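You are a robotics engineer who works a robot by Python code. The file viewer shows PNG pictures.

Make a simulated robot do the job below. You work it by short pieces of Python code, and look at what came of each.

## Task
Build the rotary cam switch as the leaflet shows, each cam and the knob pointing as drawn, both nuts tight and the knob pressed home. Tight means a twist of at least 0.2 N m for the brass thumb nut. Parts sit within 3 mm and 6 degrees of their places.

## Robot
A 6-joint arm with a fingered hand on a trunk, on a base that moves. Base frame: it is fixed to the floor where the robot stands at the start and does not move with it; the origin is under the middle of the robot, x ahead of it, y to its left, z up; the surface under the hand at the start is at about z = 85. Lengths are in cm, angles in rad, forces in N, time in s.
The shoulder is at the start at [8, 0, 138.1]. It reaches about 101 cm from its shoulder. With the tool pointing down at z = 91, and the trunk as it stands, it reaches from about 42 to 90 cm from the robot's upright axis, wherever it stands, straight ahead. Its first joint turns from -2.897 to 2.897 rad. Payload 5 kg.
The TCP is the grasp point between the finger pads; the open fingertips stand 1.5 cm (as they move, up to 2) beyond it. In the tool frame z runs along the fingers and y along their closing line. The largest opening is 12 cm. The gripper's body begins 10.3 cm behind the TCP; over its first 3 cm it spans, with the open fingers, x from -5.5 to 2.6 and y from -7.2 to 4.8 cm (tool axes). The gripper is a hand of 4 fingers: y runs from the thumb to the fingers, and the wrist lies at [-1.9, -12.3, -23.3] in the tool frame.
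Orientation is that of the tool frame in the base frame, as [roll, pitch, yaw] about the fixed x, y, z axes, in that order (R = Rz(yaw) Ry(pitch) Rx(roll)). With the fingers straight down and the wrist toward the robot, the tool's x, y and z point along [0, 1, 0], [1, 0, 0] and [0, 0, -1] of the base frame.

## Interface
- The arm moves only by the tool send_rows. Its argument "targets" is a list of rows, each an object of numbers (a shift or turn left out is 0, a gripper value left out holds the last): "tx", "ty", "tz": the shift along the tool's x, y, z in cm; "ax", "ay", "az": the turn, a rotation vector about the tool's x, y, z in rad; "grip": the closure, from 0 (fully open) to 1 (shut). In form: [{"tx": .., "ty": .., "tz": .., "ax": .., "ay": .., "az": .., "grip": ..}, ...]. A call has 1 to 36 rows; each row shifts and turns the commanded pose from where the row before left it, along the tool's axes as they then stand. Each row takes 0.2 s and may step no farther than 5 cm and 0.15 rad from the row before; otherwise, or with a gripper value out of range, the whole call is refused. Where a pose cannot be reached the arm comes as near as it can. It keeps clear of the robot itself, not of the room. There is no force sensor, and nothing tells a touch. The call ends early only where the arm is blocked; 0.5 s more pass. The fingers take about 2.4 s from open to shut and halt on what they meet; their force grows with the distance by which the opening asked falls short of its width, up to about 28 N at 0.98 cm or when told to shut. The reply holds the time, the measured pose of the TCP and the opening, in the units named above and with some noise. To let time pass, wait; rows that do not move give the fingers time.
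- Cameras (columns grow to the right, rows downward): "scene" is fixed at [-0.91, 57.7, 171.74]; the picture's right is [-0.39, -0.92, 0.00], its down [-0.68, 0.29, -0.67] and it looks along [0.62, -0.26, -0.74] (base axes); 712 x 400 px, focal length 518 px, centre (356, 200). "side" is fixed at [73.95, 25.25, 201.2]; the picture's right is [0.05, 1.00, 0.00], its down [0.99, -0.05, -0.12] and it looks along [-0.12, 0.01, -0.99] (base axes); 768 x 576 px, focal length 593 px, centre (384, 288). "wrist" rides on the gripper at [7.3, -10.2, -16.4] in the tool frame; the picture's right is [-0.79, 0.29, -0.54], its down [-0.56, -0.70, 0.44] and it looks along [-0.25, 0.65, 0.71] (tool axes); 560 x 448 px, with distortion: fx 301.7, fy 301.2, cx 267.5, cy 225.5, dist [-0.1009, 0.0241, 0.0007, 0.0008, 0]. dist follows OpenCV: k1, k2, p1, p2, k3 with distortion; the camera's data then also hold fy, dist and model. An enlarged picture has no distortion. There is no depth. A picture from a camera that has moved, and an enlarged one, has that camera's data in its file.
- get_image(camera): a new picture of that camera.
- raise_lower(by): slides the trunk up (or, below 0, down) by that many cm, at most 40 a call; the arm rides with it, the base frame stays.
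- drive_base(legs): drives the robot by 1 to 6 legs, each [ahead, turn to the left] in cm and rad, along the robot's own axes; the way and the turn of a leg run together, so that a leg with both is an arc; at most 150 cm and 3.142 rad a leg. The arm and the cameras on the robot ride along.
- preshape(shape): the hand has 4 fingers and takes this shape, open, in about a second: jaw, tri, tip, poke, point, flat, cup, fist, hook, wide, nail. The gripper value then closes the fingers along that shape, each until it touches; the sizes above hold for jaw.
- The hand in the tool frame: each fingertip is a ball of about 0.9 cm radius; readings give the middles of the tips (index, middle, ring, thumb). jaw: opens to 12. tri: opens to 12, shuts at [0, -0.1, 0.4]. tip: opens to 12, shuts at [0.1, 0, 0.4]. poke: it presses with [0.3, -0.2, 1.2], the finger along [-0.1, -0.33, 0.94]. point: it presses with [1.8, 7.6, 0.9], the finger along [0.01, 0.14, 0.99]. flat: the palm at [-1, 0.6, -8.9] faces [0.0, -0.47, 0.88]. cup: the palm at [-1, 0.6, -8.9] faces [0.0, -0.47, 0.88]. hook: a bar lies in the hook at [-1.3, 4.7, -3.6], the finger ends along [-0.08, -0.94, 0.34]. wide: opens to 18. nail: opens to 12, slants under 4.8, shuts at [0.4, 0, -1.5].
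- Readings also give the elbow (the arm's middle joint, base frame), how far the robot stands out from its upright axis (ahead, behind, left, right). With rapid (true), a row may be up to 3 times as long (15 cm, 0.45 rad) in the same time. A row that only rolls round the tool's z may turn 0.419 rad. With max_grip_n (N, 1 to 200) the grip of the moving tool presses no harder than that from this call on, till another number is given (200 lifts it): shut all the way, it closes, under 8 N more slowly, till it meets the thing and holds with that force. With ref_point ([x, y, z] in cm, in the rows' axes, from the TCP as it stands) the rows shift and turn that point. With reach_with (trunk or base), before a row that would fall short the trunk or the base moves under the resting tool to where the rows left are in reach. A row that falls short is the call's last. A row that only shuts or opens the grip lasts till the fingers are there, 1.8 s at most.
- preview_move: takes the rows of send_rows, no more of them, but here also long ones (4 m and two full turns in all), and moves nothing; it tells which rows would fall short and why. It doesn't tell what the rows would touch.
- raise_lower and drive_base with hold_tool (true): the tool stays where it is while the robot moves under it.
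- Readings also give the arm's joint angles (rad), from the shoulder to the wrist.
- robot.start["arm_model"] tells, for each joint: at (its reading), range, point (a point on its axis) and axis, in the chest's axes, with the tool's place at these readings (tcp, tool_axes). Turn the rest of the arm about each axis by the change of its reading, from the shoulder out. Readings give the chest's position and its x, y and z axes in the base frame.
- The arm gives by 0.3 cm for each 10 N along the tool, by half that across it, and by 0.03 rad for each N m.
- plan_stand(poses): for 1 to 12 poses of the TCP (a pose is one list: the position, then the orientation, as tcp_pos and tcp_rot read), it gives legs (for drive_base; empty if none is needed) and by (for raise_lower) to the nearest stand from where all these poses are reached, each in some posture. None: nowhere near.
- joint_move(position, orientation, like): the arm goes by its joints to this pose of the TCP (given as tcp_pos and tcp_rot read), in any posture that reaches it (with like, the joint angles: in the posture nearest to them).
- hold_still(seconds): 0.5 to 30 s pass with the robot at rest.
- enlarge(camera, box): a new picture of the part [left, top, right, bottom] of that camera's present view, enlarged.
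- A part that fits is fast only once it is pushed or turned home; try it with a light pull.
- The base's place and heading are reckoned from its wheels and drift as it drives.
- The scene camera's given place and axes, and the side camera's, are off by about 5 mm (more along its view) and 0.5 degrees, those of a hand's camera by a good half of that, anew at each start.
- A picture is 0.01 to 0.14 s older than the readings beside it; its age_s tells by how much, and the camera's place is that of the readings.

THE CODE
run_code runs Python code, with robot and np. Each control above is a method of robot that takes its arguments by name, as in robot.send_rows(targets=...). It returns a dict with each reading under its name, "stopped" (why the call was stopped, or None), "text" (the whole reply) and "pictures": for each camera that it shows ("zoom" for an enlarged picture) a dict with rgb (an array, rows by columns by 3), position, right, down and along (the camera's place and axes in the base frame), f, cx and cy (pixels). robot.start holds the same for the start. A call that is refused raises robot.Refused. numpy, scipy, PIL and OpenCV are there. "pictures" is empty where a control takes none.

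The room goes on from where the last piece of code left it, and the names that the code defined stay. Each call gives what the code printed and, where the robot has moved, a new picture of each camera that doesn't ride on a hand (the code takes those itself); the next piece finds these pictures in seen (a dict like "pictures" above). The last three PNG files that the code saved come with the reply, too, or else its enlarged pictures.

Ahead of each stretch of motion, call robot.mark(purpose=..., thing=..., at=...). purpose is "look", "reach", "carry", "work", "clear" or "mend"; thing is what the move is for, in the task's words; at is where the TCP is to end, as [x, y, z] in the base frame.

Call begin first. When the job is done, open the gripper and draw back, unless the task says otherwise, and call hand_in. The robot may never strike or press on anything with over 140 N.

Request:
begin()

```text
The code runs in /workdir/runs/start0.
t: 0.0
tcp_pos: [70.4, 12.63, 117.21]
tcp_rot: [3.139, 0.002, 1.57]
finger_gap: 11.97
shape: jaw
fingertips: [[0.8, 6.8, 0.4], [-1.35, 6.82, 0.5], [-3.63, 6.89, 0.02], [-0.01, -6.87, 0.23]]
joint angles: [-0.209, 0.794, 0.0, 1.857, -0.14, -2.011, 0.108]
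elbow: [39.33, 6.77, 112.46]
trunk travel left (down, up): [-66.0, 18.0]
robot x, y, heading: [0.24, -0.2, 0.005]
stands out: [79.6, 29.6, 33.8, 33.8]
chest position: [-0.03, 0.09, 138.1]
chest axes: [[1.0, 0.0, -0.0001], [0.0, 1.0, 0.0], [0.0001, 0.0, 1.0]]
at 0 s; pictures: scene, side
```

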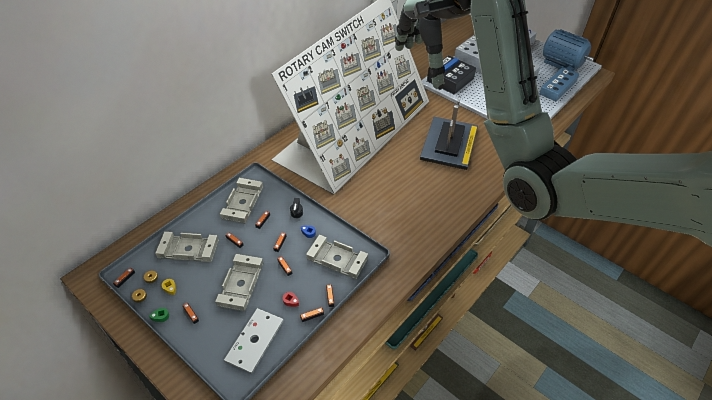

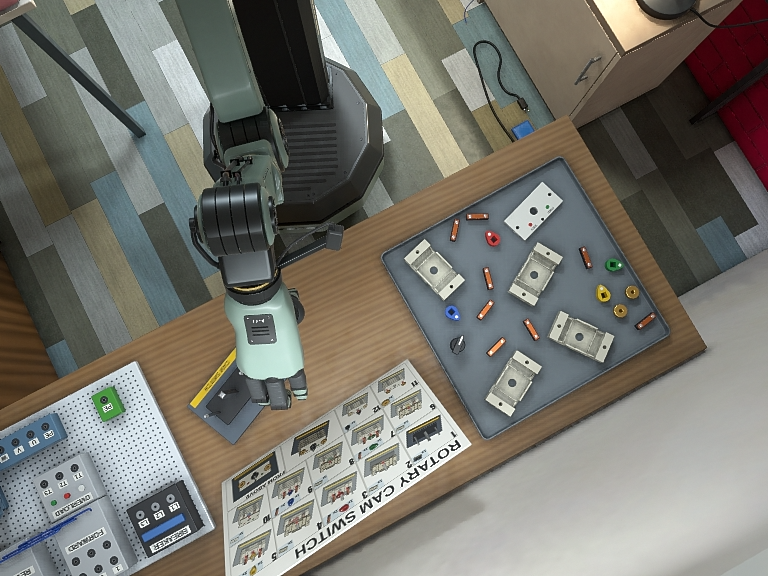

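```python
import json
print({k:v for k,v in robot.start.items() if k not in ('pictures',)})
r=robot.enlarge(camera='scene',box=[260,0,440,200])
print(r['text'])
print({k:v for k,v in r['pictures']['zoom'].items() if k!='rgb'}, r['pictures']['zoom']['rgb'].shape)
r2=robot.enlarge(camera='side',box=[210,350,480,576])
r3=robot.get_image(camera='wrist')
from PIL import Image
Image.fromarray(r['pictures']['zoom']['rgb']).save('a.png')
Image.fromarray(r2['pictures']['zoom']['rgb']).rotate(180).save('b.png')
Image.fromarray(r3['pictures']['wrist']['rgb']).save('c.png')
```

```text
{'stopped': None, 'text': 't: 0.0\ntcp_pos: [70.4, 12.63, 117.21]\ntcp_rot: [3.139, 0.002, 1.57]\nfinger_gap: 11.97\nshape: jaw\nfingertips: [[0.8, 6.8, 0.4], [-1.35, 6.82, 0.5], [-3.63, 6.89, 0.02], [-0.01, -6.87, 0.23]]\njoint angles: [-0.209, 0.794, 0.0, 1.857, -0.14, -2.011, 0.108]\nelbow: [39.33, 6.77, 112.46]\ntrunk travel left (down, up): [-66.0, 18.0]\nrobot x, y, heading: [0.24, -0.2, 0.005]\nstands out: [79.6, 29.6, 33.8, 33.8]\nchest position: [-0.03, 0.09, 138.1]\nchest axes: [[1.0, 0.0, -0.0001], [0.0, 1.0, 0.0], [0.0001, 0.0, 1.0]]', 't': 0.0, 'tcp_pos': [70.4, 12.63, 117.21], 'tcp_rot': [3.139, 0.002, 1.57], 'finger_gap': 11.97, 'shape': 'jaw', 'fingertips': [[0.8, 6.8, 0.4], [-1.35, 6.82, 0.5], [-3.63, 6.89, 0.02], [-0.01, -6.87, 0.23]], 'joint angles': [-0.209, 0.794, 0.0, 1.857, -0.14, -2.011, 0.108], 'elbow': [39.33, 6.77, 112.46], 'trunk travel left (down, up)': [-66.0, 18.0], 'robot x, y, heading': [0.24, -0.2, 0.005], 'stands out': [79.6, 29.6, 33.8, 33.8], 'chest position': [-0.03, 0.09, 138.1], 'chest axes': [[1.0, 0.0, -0.0001], [0.0, 1.0, 0.0], [0.0001, 0.0, 1.0]], 'arm_model': {'at': [-0.20979, 0.7943, 0.0, 1.85686, -0.13893, -2.0101, 0.10873], 'range': [[-2.86234, 2.86234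], [-1.15192, 2.16421], [0.0, 0.0], [0.03491, 2.56563], [-2.86234, 2.86234], [-2.00713, 2.00713], [-3.00197, 3.00197]], 'point': [[7.98, -0.01, 10.51], [7.98, -0.01, 0.01], [16.51, 1.81, -8.55], [39.05, 6.61, -25.76], [47.4, 8.39, -17.98], [58.04, 10.66, 2.4], [62.27, 10.66, -3.18]], 'axis': [[0.0001, 0.0, -1.0], [0.2083, -0.9781, 0.0], [0.0, 0.0, 0.0], [0.2083, -0.9781, 0.0], [0.4606, 0.0981, 0.8822], [0.0868, -0.9941, 0.0652], [0.6037, 0.0005, -0.7972]], 'slides': [False, False, False, False, False, False, False], 'tcp': [70.39, 12.61, -20.87], 'tool_axes': [[-0.0003, 1.0, 0.0003], [1.0, 0.0003, 0.0023], [0.0023, 0.0003, -1.0]]}}
2.00 times; it has an f, cx and cy of its own
{'position': array([ -0.91,  57.7 , 171.74]), 'right': array([-0.3875, -0.9219,  0.    ]), 'down': array([-0.6833,  0.2872, -0.6713]), 'along': array([ 0.6189, -0.2601, -0.7412]), 'f': 1035.6, 'cx': 368.0, 'cy': 400.0, 'age_s': 0.044} (400, 712, 3)
at 0 s; pictures: a.png, b.png, c.png
```

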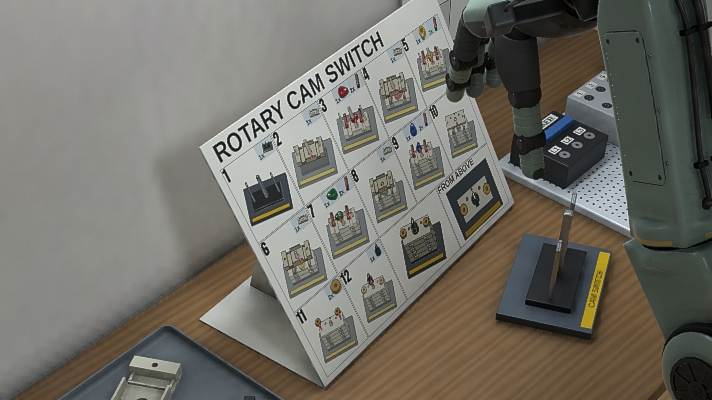

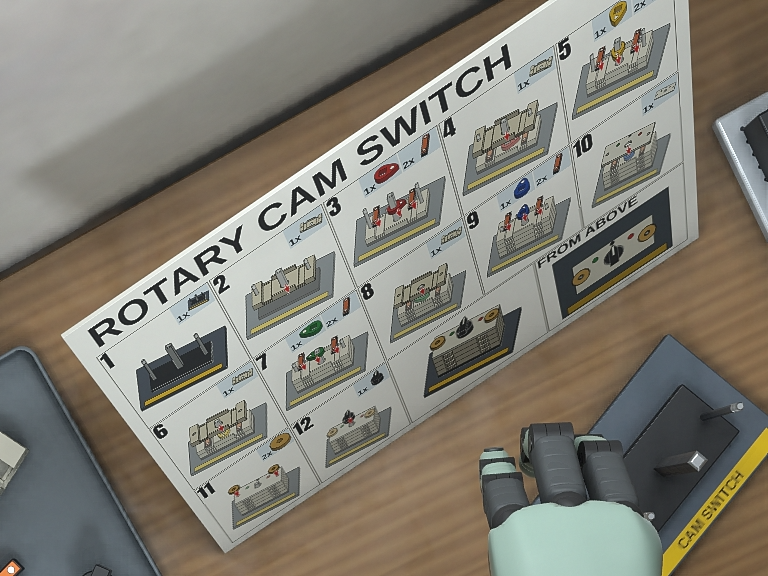

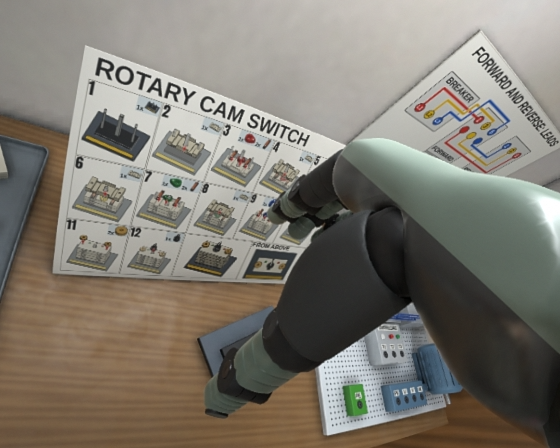

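```python
import cv2
from PIL import Image
def zoom(cam,box):
    r=robot.enlarge(camera=cam,box=list(box))
    return r['pictures']['zoom']
def zc(cam,cx,cy,k=6):
    W,H={'side':(768,576),'scene':(712,400),'wrist':(560,448)}[cam]
    w=W/k;h=H/k
    l=min(max(cx-w/2,0),W-w);t=min(max(cy-h/2,0),H-h)
    return zoom(cam,[l,t,l+w,t+h])
def proj(p,P):
    P=np.atleast_2d(P)-p['position']
    z=P@p['along']
    return np.c_[p['cx']+p['f']*(P@p['right'])/z,p['cy']+p['f']*(P@p['down'])/z]
def ray(p,u,v):
    d=p['along']+p['right']*(u-p['cx'])/p['f']+p['down']*(v-p['cy'])/p['f']
    return d/np.linalg.norm(d)
def onz(p,u,v,z):
    d=ray(p,u,v);return p['position']+d*(z-p['position'][2])/d[2]
def tri(obs):
    A=np.zeros((3,3));b=np.zeros(3)
    for p,u,v in obs:
        d=ray(p,u,v);M=np.eye(3)-np.outer(d,d);A+=M;b+=M@p['position']
    X=np.linalg.solve(A,b)
    return X,[np.linalg.norm(np.cross(X-p['position'],ray(p,u,v))) for p,u,v in obs]
def save(im,n): Image.fromarray(np.ascontiguousarray(im)).save(n)
S0=robot.start['pictures']['side'];C0=robot.start['pictures']['scene']
print({k:v for k,v in S0.items() if k!='rgb'});print({k:v for k,v in C0.items() if k!='rgb'})
# leaflet corners
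for a,b in [((273,73),(471,445)),((334,193),(409,360)),((428,102),(222,480))]:
    print(tri([(C0,*a),(S0,*b)]))
def mosaic(cam,box,k=6):
    W,H={'side':(768,576),'scene':(712,400),'wrist':(560,448)}[cam]
    w=W/k;h=H/k
    out=[]
    y=box[1]
    while y<box[3]:
        x=box[0]
        while x<box[2]:
            out.append(zc(cam,x+w/2,y+h/2,k)); x+=w-4
        y+=h-4
    return out
ms=mosaic('side',[215,355,478,576]); mc=mosaic('scene',[268,0,432,198])
print(len(ms),len(mc),[ (m['f'],m['cx'],m['cy']) for m in ms])
save(ms[4]['rgb'][::-1,::-1],'a.png');save(mc[2]['rgb'],'b.png')
```

```text
{'position': array([ 73.95,  25.25, 201.2 ]), 'right': array([0.0491, 0.9988, 0.    ]), 'down': array([ 0.9914, -0.0488, -0.1213]), 'along': array([-0.1211,  0.006 , -0.9926]), 'f': 593.4, 'cx': 384.0, 'cy': 288.0, 'age_s': 0.028}
{'position': array([ -0.91,  57.7 , 171.74]), 'right': array([-0.3875, -0.9219,  0.    ]), 'down': array([-0.6833,  0.2872, -0.6713]), 'along': array([ 0.6189, -0.2601, -0.7412]), 'f': 517.8, 'cx': 356.0, 'cy': 200.0, 'age_s': 0.044}
(array([ 87.14487116,  38.0740289 , 111.6573503 ]), [np.float64(0.660945832778225), np.float64(0.6609458327781984)])
(array([74.34978296, 30.7189214 , 85.94389459]), [np.float64(0.6934680620311778), np.float64(0.6934680620311794)])
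(array([95.13383457, -4.97142148, 86.53637564]), [np.float64(1.244517772603447), np.float64(1.2445177726034438)])
9 8 [(3560.3, 1014.0, -402.0), (3560.3, 270.0, -402.0), (3560.3, -474.0, -402.0), (3560.3, 1014.0, -954.0), (3560.3, 270.0, -954.0), (3560.3, -474.0, -954.0), (3560.3, 1014.0, -1152.0), (3560.3, 270.0, -1152.0), (3560.3, -474.0, -1152.0)]
at 0 s; pictures: a.png, b.png
```

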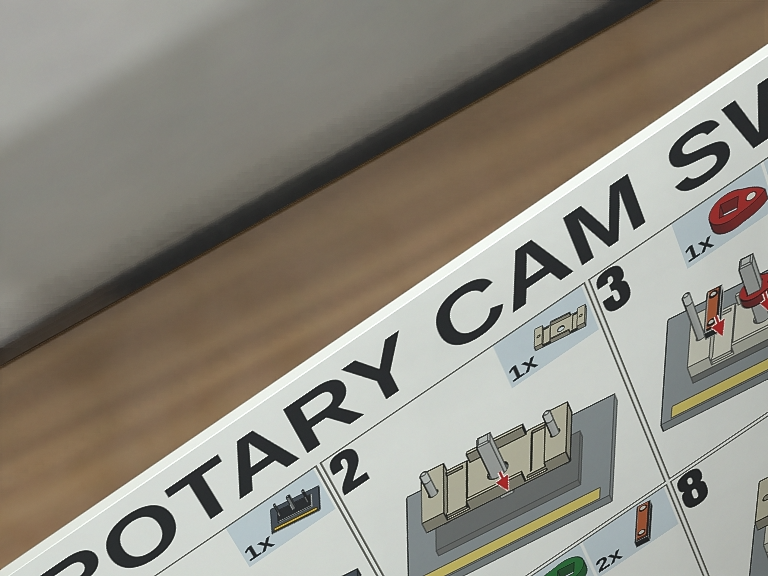

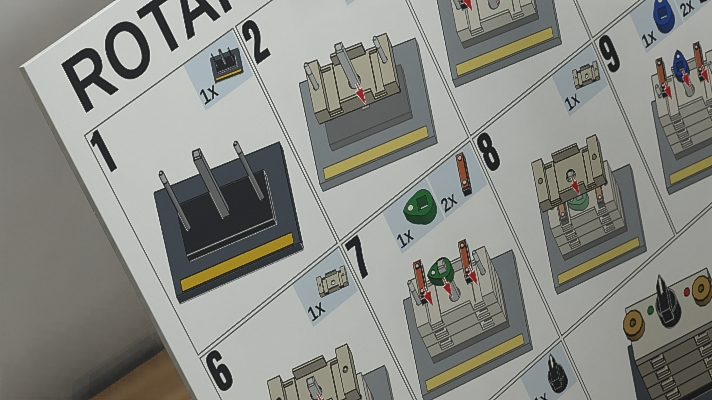

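```python
def stitch(ms,full,k=6):
    H,W=full['rgb'].shape[:2]
    big=np.zeros((H*k,W*k,3),np.uint8)
    for m in ms:
        ox=int(round(full['cx']*k-m['cx']));oy=int(round(full['cy']*k-m['cy']))
        h,w=m['rgb'].shape[:2]
        big[oy:oy+h,ox:ox+w]=m['rgb'][:H*k-oy,:W*k-ox]
    return big
bs=stitch(ms,S0);bc=stitch(mc,C0)
# side corners: TL (471,445), BL (409,360), BR(222,480) and TR out-of-view ; use plane
TL=np.array([87.14,38.07,111.66]);BL=np.array([74.35,30.72,85.94]);BR=np.array([95.13,-4.97,86.2])
ex=(BR-BL);Wd=np.linalg.norm(ex);ex/=Wd;ey=BL-TL;ey-=ex*(ey@ex);Hd=np.linalg.norm(ey);ey/=Hd
print(Wd,Hd,ex,ey)
def rect(big,full,x0,y0,x1,y1,s,k=6):
    xs=np.arange(x0,x1,1/s);ys=np.arange(y0,y1,1/s)
    X,Y=np.meshgrid(xs,ys)
    P=TL+X[...,None]*ex+Y[...,None]*ey
    uv=proj(full,P.reshape(-1,3)).reshape(X.shape+(2,))*k
    return cv2.remap(big,uv[...,0].astype('f4'),uv[...,1].astype('f4'),cv2.INTER_CUBIC)
save(rect(bs,S0,-1,-1,43,31,36),'a.png');save(rect(bc,C0,-1,-1,43,31,36),'b.png')
```

```text
41.29954115967876 29.649025206773928 [ 0.50315329 -0.86417425  0.00629547] [-0.42721273 -0.25505778 -0.86743   ]
at 0 s; pictures: a.png, b.png
```

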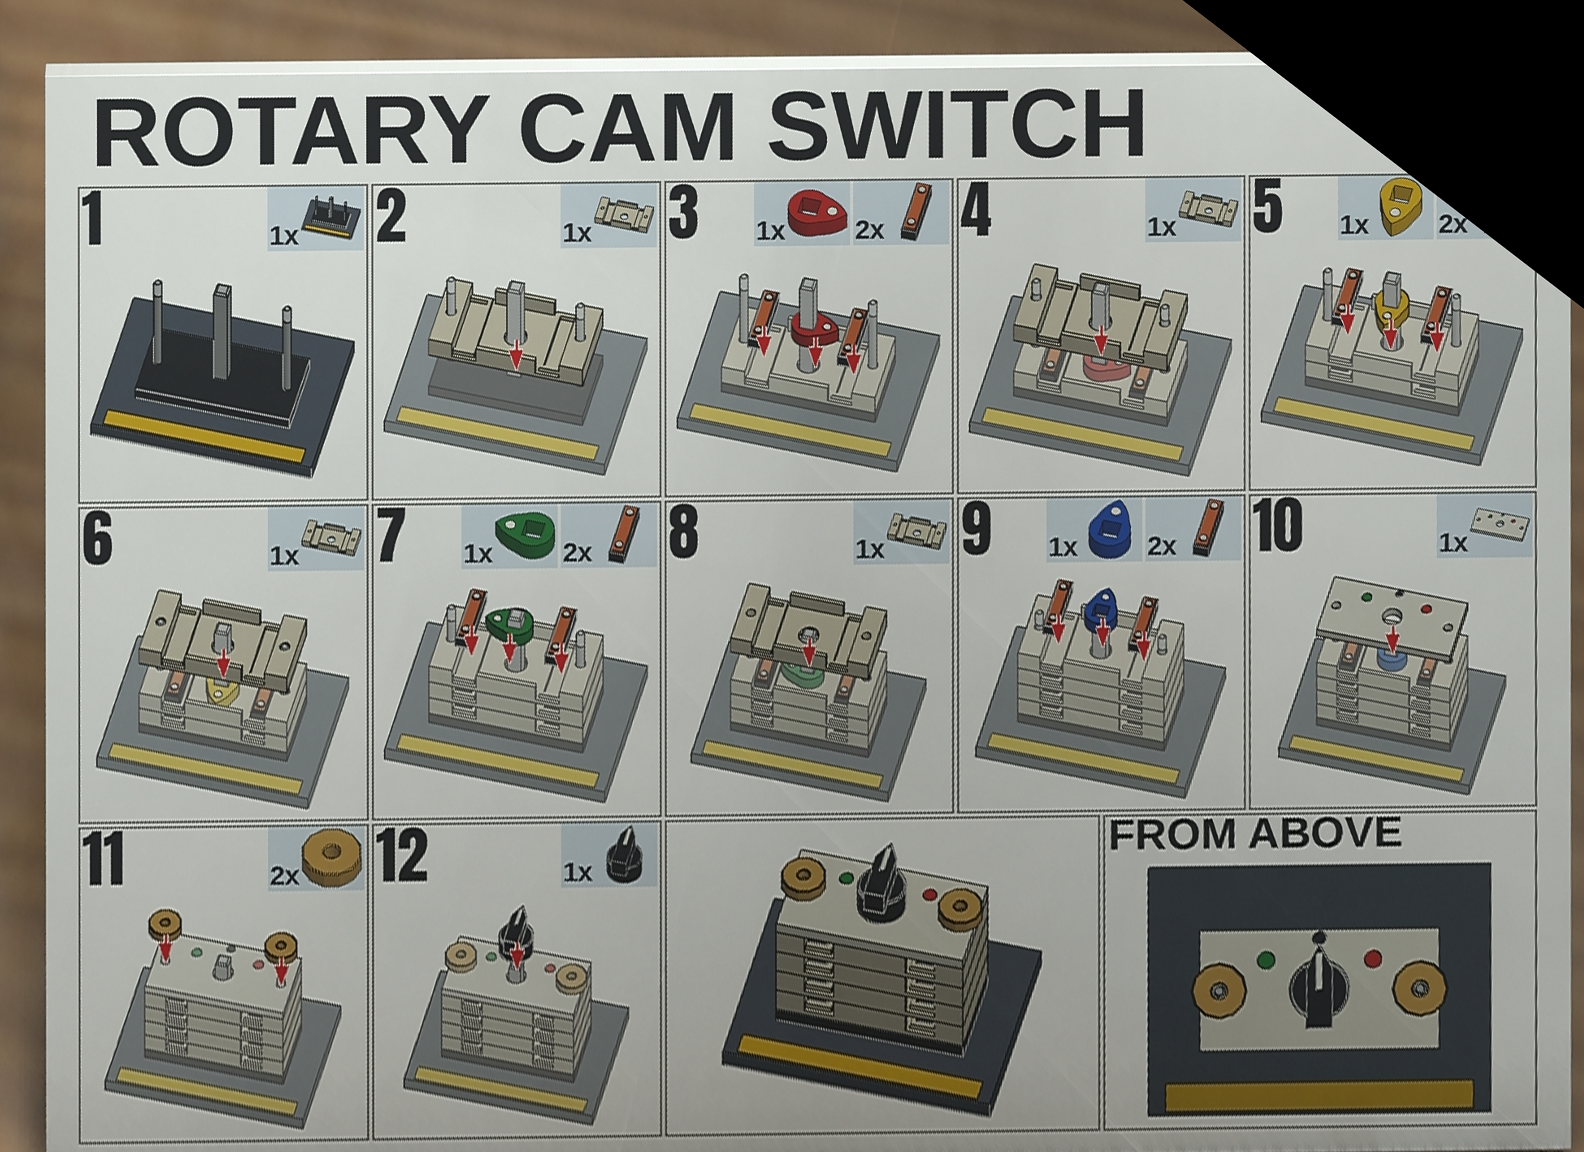

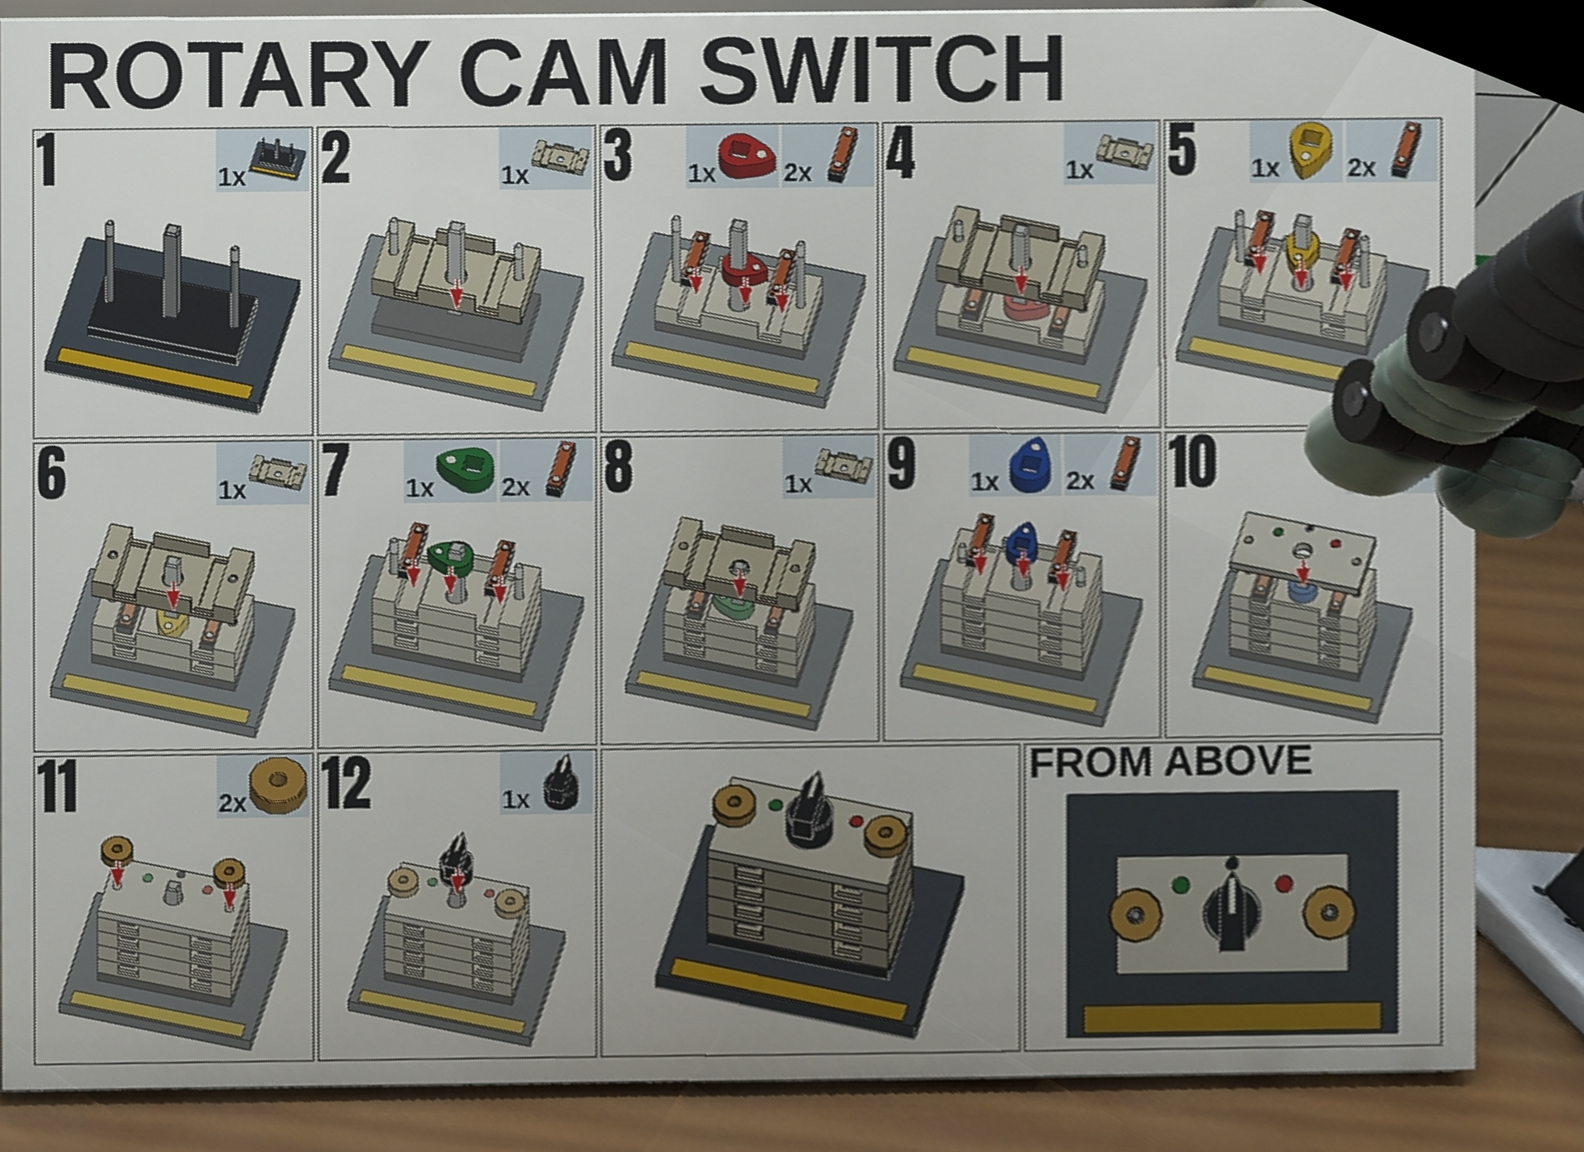

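```python
save(rect(bs,S0,0.5,3.5,26,14,60),'a.png')
mt=mosaic('side',[378,150,675,445]); bt=stitch(mt,S0)
save(bt[150*6:445*6,378*6:675*6],'b.png')
mtc=mosaic('scene',[95,158,395,400]); btc=stitch(mtc,C0)
save(btc[158*6:400*6,95*6:395*6],'c.png')
```

```text
at 0 s; pictures: a.png, b.png, c.png
```

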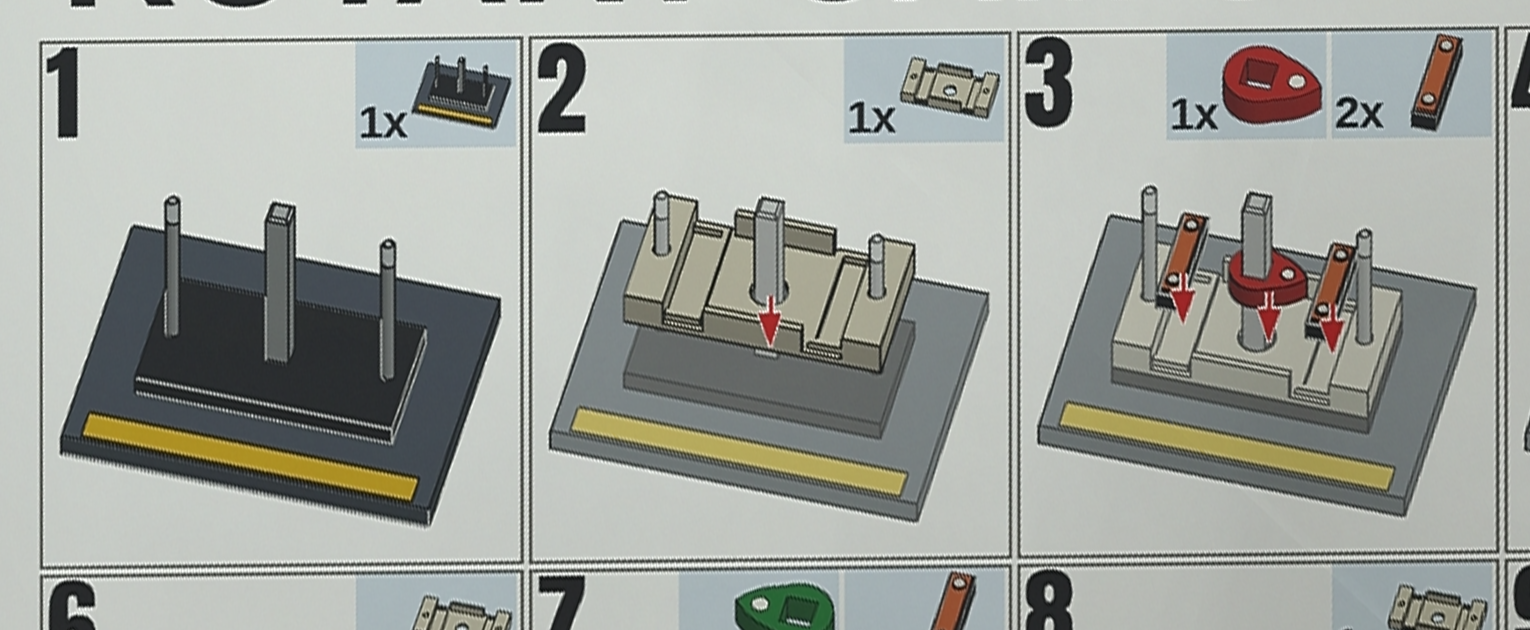

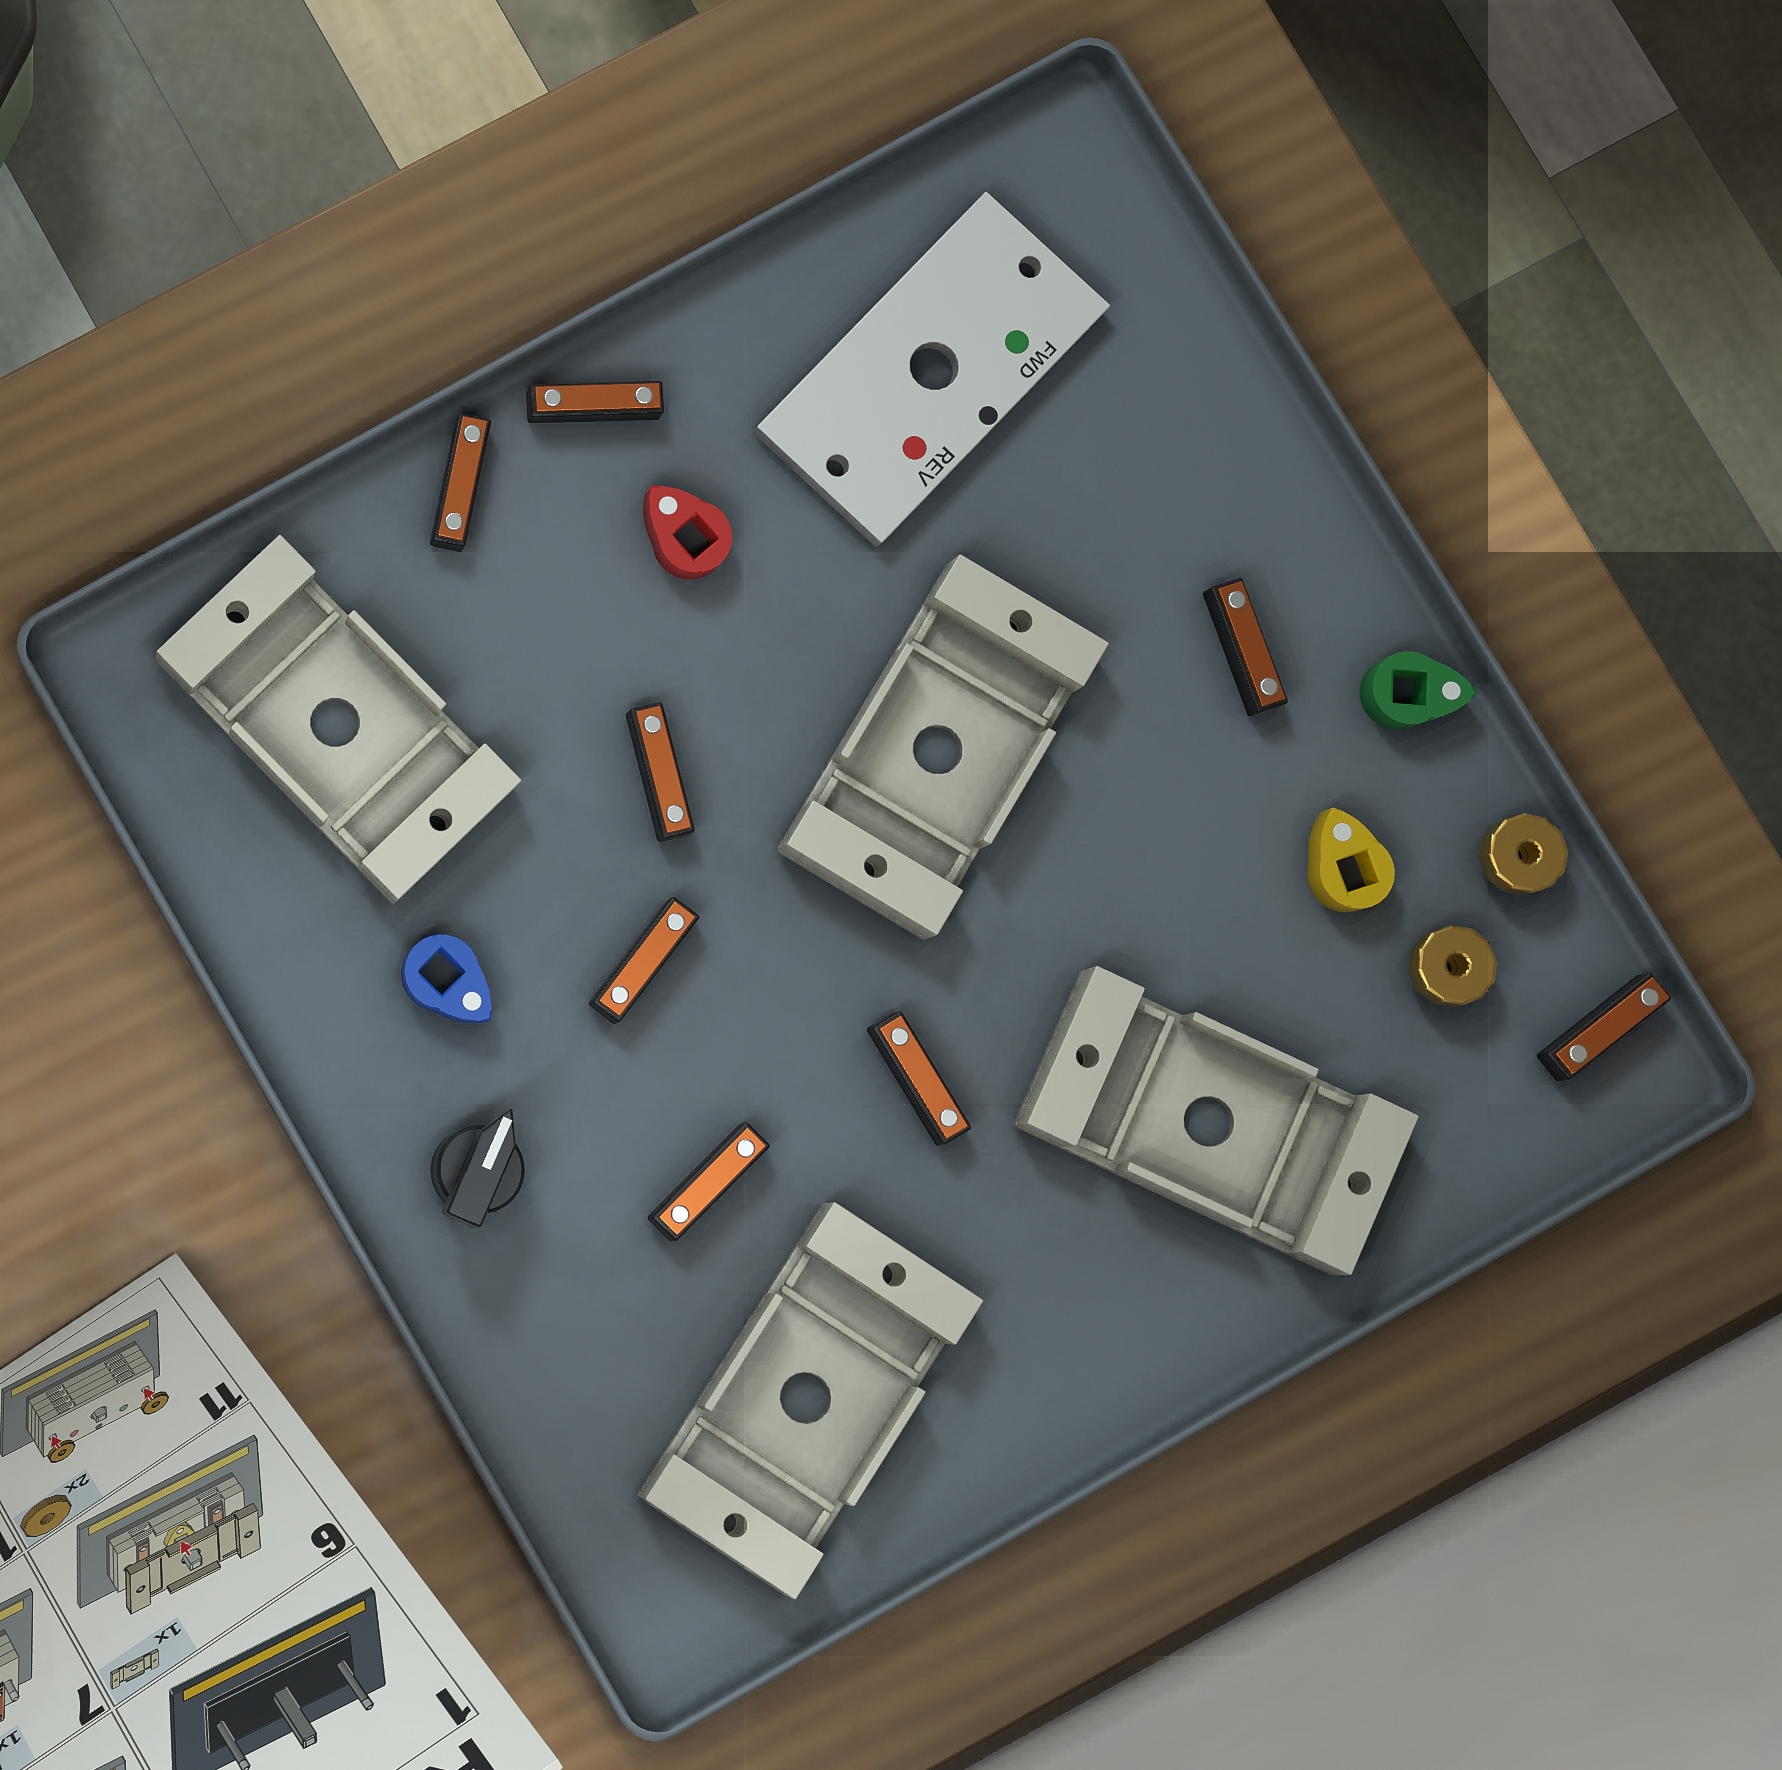

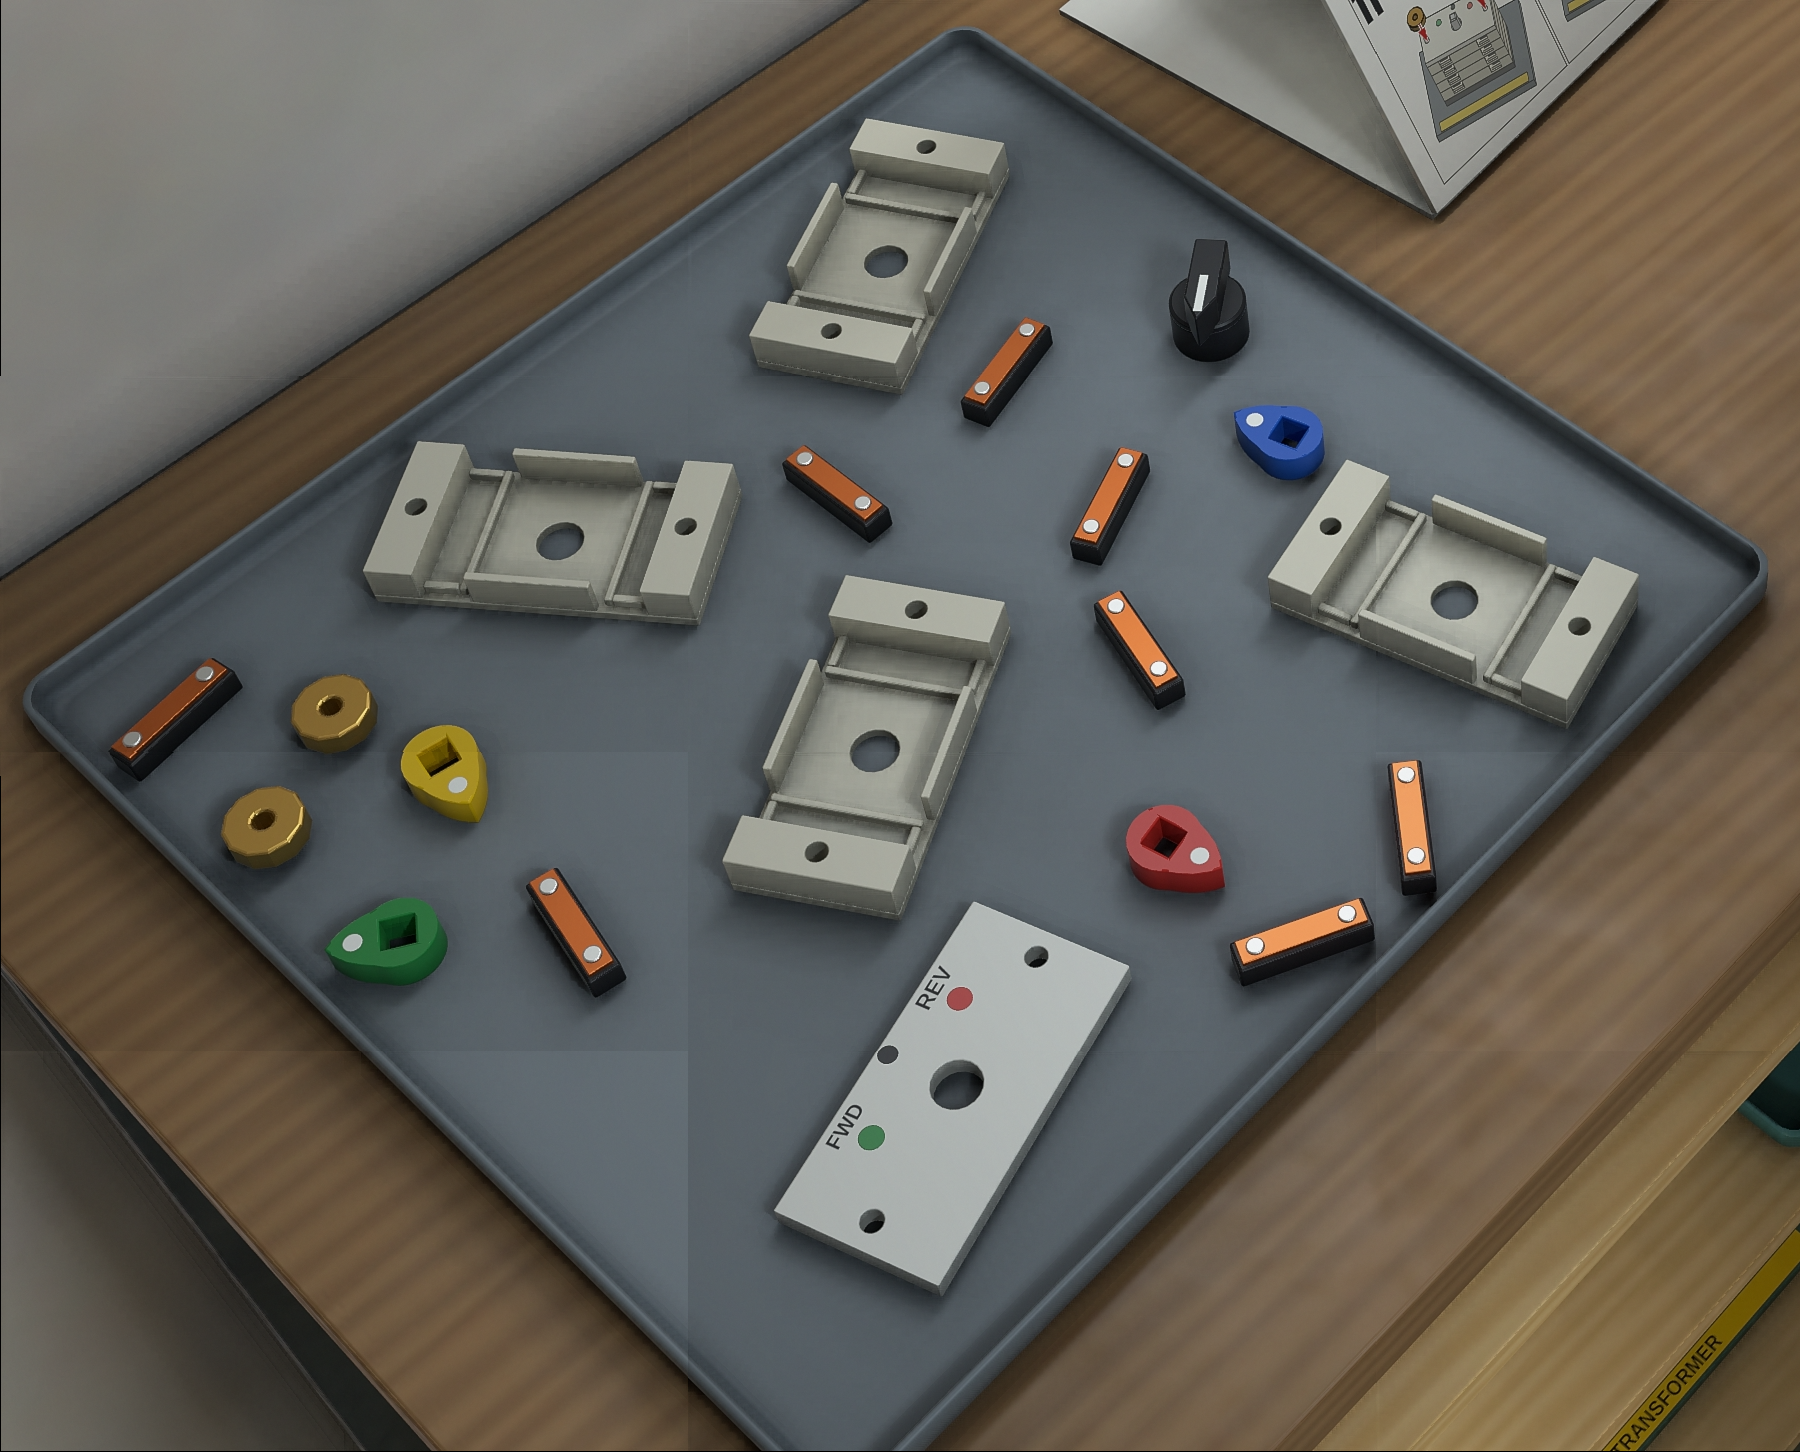

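```python
zs=zc('side',235,400);zcn=zc('scene',450,135)
zs0,zc0=zs,zcn
save(zs['rgb'],'a.png');save(zcn['rgb'],'b.png')
w=zoom('wrist',[150,250,400,448]);save(w['rgb'],'c.png')
print({k:v for k,v in w.items() if k!='rgb'})
print({k:v for k,v in r3['pictures']['wrist'].items() if k!='rgb'})
```

```text
{'position': array([ 60.2 ,  20.13, 133.73]), 'right': array([ 0.2874, -0.7891,  0.5428]), 'down': array([-0.6988, -0.5603, -0.4447]), 'along': array([ 0.6551, -0.2515, -0.7124]), 'f': 628.2, 'cx': 263.4, 'cy': -51.2, 'age_s': 0.027}
{'position': array([ 60.2 ,  20.13, 133.73]), 'right': array([ 0.2874, -0.7891,  0.5428]), 'down': array([-0.6988, -0.5603, -0.4447]), 'along': array([ 0.6551, -0.2515, -0.7124]), 'f': 301.7, 'cx': 267.5, 'cy': 225.5, 'fy': 301.2, 'dist': array([-0.1009,  0.0241,  0.0007,  0.0008,  0.    ]), 'model': 'radial', 'age_s': 0.027}
at 0 s; pictures: a.png, b.png, c.png
```

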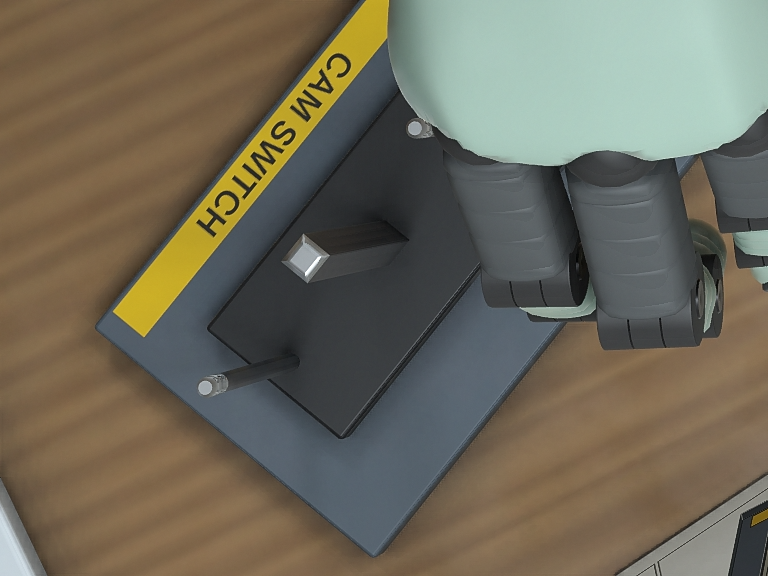

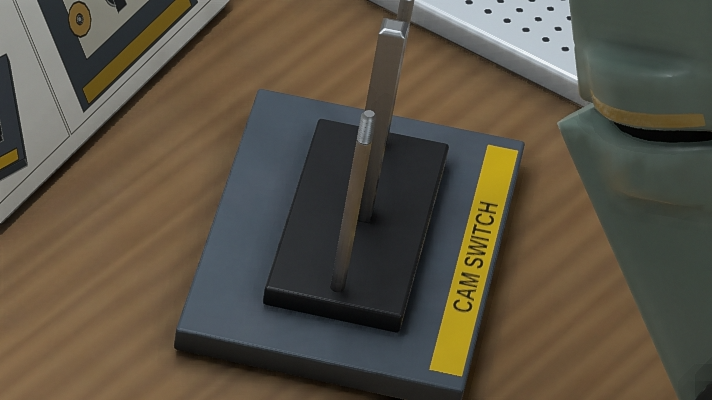

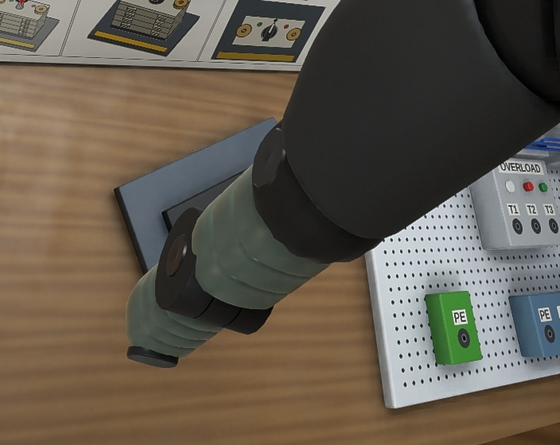

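```python
from scipy.optimize import least_squares
from scipy.spatial.transform import Rotation as Rot
np.set_printoptions(precision=3,suppress=True,linewidth=150)
pairs={
'B1a':((552,397),(1347,913)),'B1b':((643,395),(1255,945)),
'B2a':((471,433),(1416,855)),'B2b':((453,521),(1406,774)),
'B3a':((652,723),(1158,668)),'B3b':((674,813),(1115,605)),
'B4a':((675,921),(1090,526)),'B4b':((619,995),(1125,460)),
'B5a':((745,1147),(982,387)),'B5b':((680,1214),(1027,329)),
'B6a':((899,1036),(862,503)),'B6b':((948,1117),(804,458)),
'B7a':((1236,599),(592,954)),'B7b':((1269,686),(548,886)),
'B8a':((1649,997),(132,739)),'B8b':((1578,1053),(204,674)),
'red':((667,505),(1199,856)),'blue':((471,1001),(1254,420)),'green':((1451,690),(352,942)),'yellow':((1342,831),(457,785)),
'Pg':((1016,341),(871,1137)),'Pr':((914,447),(959,998)),'Pk':((988,414),(887,1054)),
'Pa':((1029,266),(872,1221)),'Pb':((837,465),(1036,956)),'Pc':((934,365),(957,1084)),
'D1a':((237,612),(1579,626)),'D1b':((440,819),(1330,526)),'D2a':((1020,621),(817,851)),'D2b':((875,866),(916,609)),
'D3a':((1087,1055),(685,526)),'D3b':((1359,1183),(415,507)),'D4a':((894,1274),(831,331)),'D4b':((735,1524),(926,147)),
}
def blob(img,u,v,r=17):
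    u=int(round(u));v=int(round(v))
    p=img[v-r:v+r+1,u-r:u+r+1].astype(float)
    yy,xx=np.mgrid[-r:r+1,-r:r+1]
    return p,xx,yy,u,v
def refine(img,u,v,kind,r=17):
    p,xx,yy,u0,v0=blob(img,u,v,r)
    rr=np.hypot(xx,yy)
    if kind=='white':
        g=p.min(2); hi=np.median(g[rr<4]); lo=np.median(g[(rr>11)&(rr<14)]); m=g>(hi+lo)/2
    else:
        bg=np.median(p[(rr>r-2)&(rr<=r)],0); d=np.linalg.norm(p-bg,axis=2); m=d>45
    m&=rr<=r
    n,lab=cv2.connectedComponents(m.astype('u1'),connectivity=4)
    l=lab[r,r]
    if l==0: return u,v
    cs,_=cv2.findContours((lab==l).astype('u1'),cv2.RETR_EXTERNAL,cv2.CHAIN_APPROX_NONE)
    mm=np.zeros(m.shape,'u1');cv2.fillConvexPoly(mm,cv2.convexHull(cs[0]),1);mm=mm>0
    return u0+xx[mm].mean(),v0+yy[mm].mean()
obs={}
for k,(a,b) in pairs.items():
    kind='white' if k[0] not in 'PD' else 'dark'
    r_=32 if k=='Pc' else 17
    A=refine(bt,a[0]+378*6,a[1]+150*6,kind,r_);B=refine(btc,b[0]+95*6,b[1]+158*6,kind,r_)
    obs[k]=(np.array(A),np.array(B))
    print(k,np.array(A)-[a[0]+378*6,a[1]+900],np.array(B)-[b[0]+570,b[1]+948], tri([(S0,*(np.array(A)+.5)/6),(C0,*(np.array(B)+.5)/6)]))
```

```text
B1a [0.241 0.023] [-0.408 -0.051] (array([46.858, 44.219, 86.921]), [np.float64(0.6791766729236676), np.float64(0.6791766729236665)])
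B1b [ 0.552 -0.161] [-0.239  0.045] (array([46.913, 47.21 , 86.909]), [np.float64(0.662142721997623), np.float64(0.6621427219976146)])
B2a [0.756 0.05 ] [-0.286 -0.146] (array([47.948, 41.508, 86.93 ]), [np.float64(0.6893027037037691), np.float64(0.6893027037037697)])
B2b [ 0.509 -0.208] [-0.202 -0.087] (array([50.843, 40.732, 86.927]), [np.float64(0.6961331972251747), np.float64(0.6961331972251683)])
B3a [0.221 0.869] [ 0.259 -0.412] (array([57.825, 46.769, 86.888]), [np.float64(0.6970723457676743), np.float64(0.6970723457676625)])
B3b [0.585 0.041] [0.399 0.082] (array([60.773, 47.305, 86.882]), [np.float64(0.7123314774431612), np.float64(0.712331477443173)])
B4a [0.222 0.347] [ 0.507 -0.581] (array([64.288, 47.089, 86.875]), [np.float64(0.7227673959408889), np.float64(0.7227673959408822)])
B4b [ 0.222 -0.653] [ 0.182 -0.514] (array([66.562, 45.13 , 86.883]), [np.float64(0.735573221966047), np.float64(0.735573221966045)])
B5a [0.136 0.71 ] [-0.319  0.368] (array([71.656, 48.836, 86.85 ]), [np.float64(0.7414663457874109), np.float64(0.7414663457874288)])
B5b [-0.591 -0.279] [-0.439  0.137] (array([73.659, 46.595, 86.86 ]), [np.float64(0.7567844117646684), np.float64(0.7567844117646668)])
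B6a [ 0.237 -0.082] [ 0.267 -0.888] (array([68.303, 54.028, 86.831]), [np.float64(0.7106881645640856), np.float64(0.7106881645641012)])
B6b [0.374 0.239] [ 0.228 -0.095] (array([70.979, 55.406, 86.821]), [np.float64(0.7144496419746172), np.float64(0.7144496419746351)])
B7a [ 0.131 -0.012] [ 0.164 -0.753] (array([54.553, 66.037, 86.818]), [np.float64(0.595577286092104), np.float64(0.5955772860920865)])
B7b [-0.739  0.037] [ 0.197 -0.577] (array([57.466, 66.839, 86.79 ]), [np.float64(0.59981580756942), np.float64(0.5998158075694112)])
B8a [ 0.31  -0.287] [-0.341 -0.202] (array([68.135, 78.239, 86.706]), [np.float64(0.6036916694033739), np.float64(0.6036916694033547)])
B8b [-0.374  0.156] [ 0.393 -0.859] (array([69.845, 75.759, 86.716]), [np.float64(0.6235550969084646), np.float64(0.6235550969084768)])
red [ 0.571 -0.198] [ 0.208 -0.737] (array([50.607, 47.766, 86.845]), [np.float64(0.6766983343916377), np.float64(0.6766983343916677)])
blue [ 0.452 -0.265] [ 0.23 -0.66] (array([66.553, 40.387, 86.853]), [np.float64(0.7579133728562074), np.float64(0.7579133728562105)])
green [-0.004  0.236] [0.047 0.199] (array([57.862, 72.786, 86.707]), [np.float64(0.575585377327745), np.float64(0.5755853773277305)])
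yellow [0.015 0.531] [ 0.207 -0.431] (array([62.327, 68.837, 86.707]), [np.float64(0.6107406382491223), np.float64(0.6107406382491167)])
Pg [0.416 0.393] [-0.072  0.151] (array([45.547, 59.685, 86.454]), [np.float64(0.6028088163719499), np.float64(0.6028088163719487)])
Pr [0.122 0.213] [0.426 0.362] (array([48.949, 56.057, 86.418]), [np.float64(0.6275037764125592), np.float64(0.62750377641255)])
Pk [-0.145  1.175] [0.299 0.241] (array([47.983, 58.559, 86.422]), [np.float64(0.6141043014080498), np.float64(0.6141043014080425)])
Pa [0.447 0.586] [-0.378 -0.217] (array([43.026, 60.323, 86.424]), [np.float64(0.5909467237598494), np.float64(0.5909467237598555)])
Pb [0.14  0.012] [0.007 0.325] (array([49.432, 53.493, 86.408]), [np.float64(0.6425196491992189), np.float64(0.6425196491992112)])
Pc [-0.157  0.497] [-0.699  0.147] (array([46.232, 56.91 , 86.428]), [np.float64(0.61442446390348), np.float64(0.6144244639034577)])
D1a [-0.007 -0.355] [ 0.09 -0.26] (array([53.639, 33.489, 87.476]), [np.float64(0.7375375743139054), np.float64(0.7375375743139055)])
D1b [0.21  0.093] [ 0.113 -0.198] (array([60.697, 39.659, 87.452]), [np.float64(0.7384487127808645), np.float64(0.7384487127808828)])
D2a [ 0.287 -0.289] [-0.551  0.42 ] (array([55.046, 58.814, 87.356]), [np.float64(0.6367942351382877), np.float64(0.6367942351383166)])
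D2b [ 0.218 -0.488] [-0.097  0.175] (array([62.818, 53.531, 87.367]), [np.float64(0.6885567982689279), np.float64(0.6885567982689303)])
D3a [0.187 0.694] [0.353 0.195] (array([69.231, 59.853, 87.305]), [np.float64(0.6846388793174072), np.float64(0.6846388793174052)])
D3b [ 0.058 -0.411] [ 0.605 -0.657] (array([73.661, 68.172, 87.262]), [np.float64(0.6637017917613852), np.float64(0.6637017917613396)])
D4a [-0.323  0.03 ] [-0.018 -0.538] (array([75.87 , 53.151, 87.347]), [np.float64(0.730547964869335), np.float64(0.7305479648693161)])
D4b [-0.163  0.804] [-0.226 -0.668] (array([83.466, 47.59 , 87.359]), [np.float64(0.7874599810683015), np.float64(0.7874599810682966)])
at 0 s; pictures: none, as the robot has not moved
```

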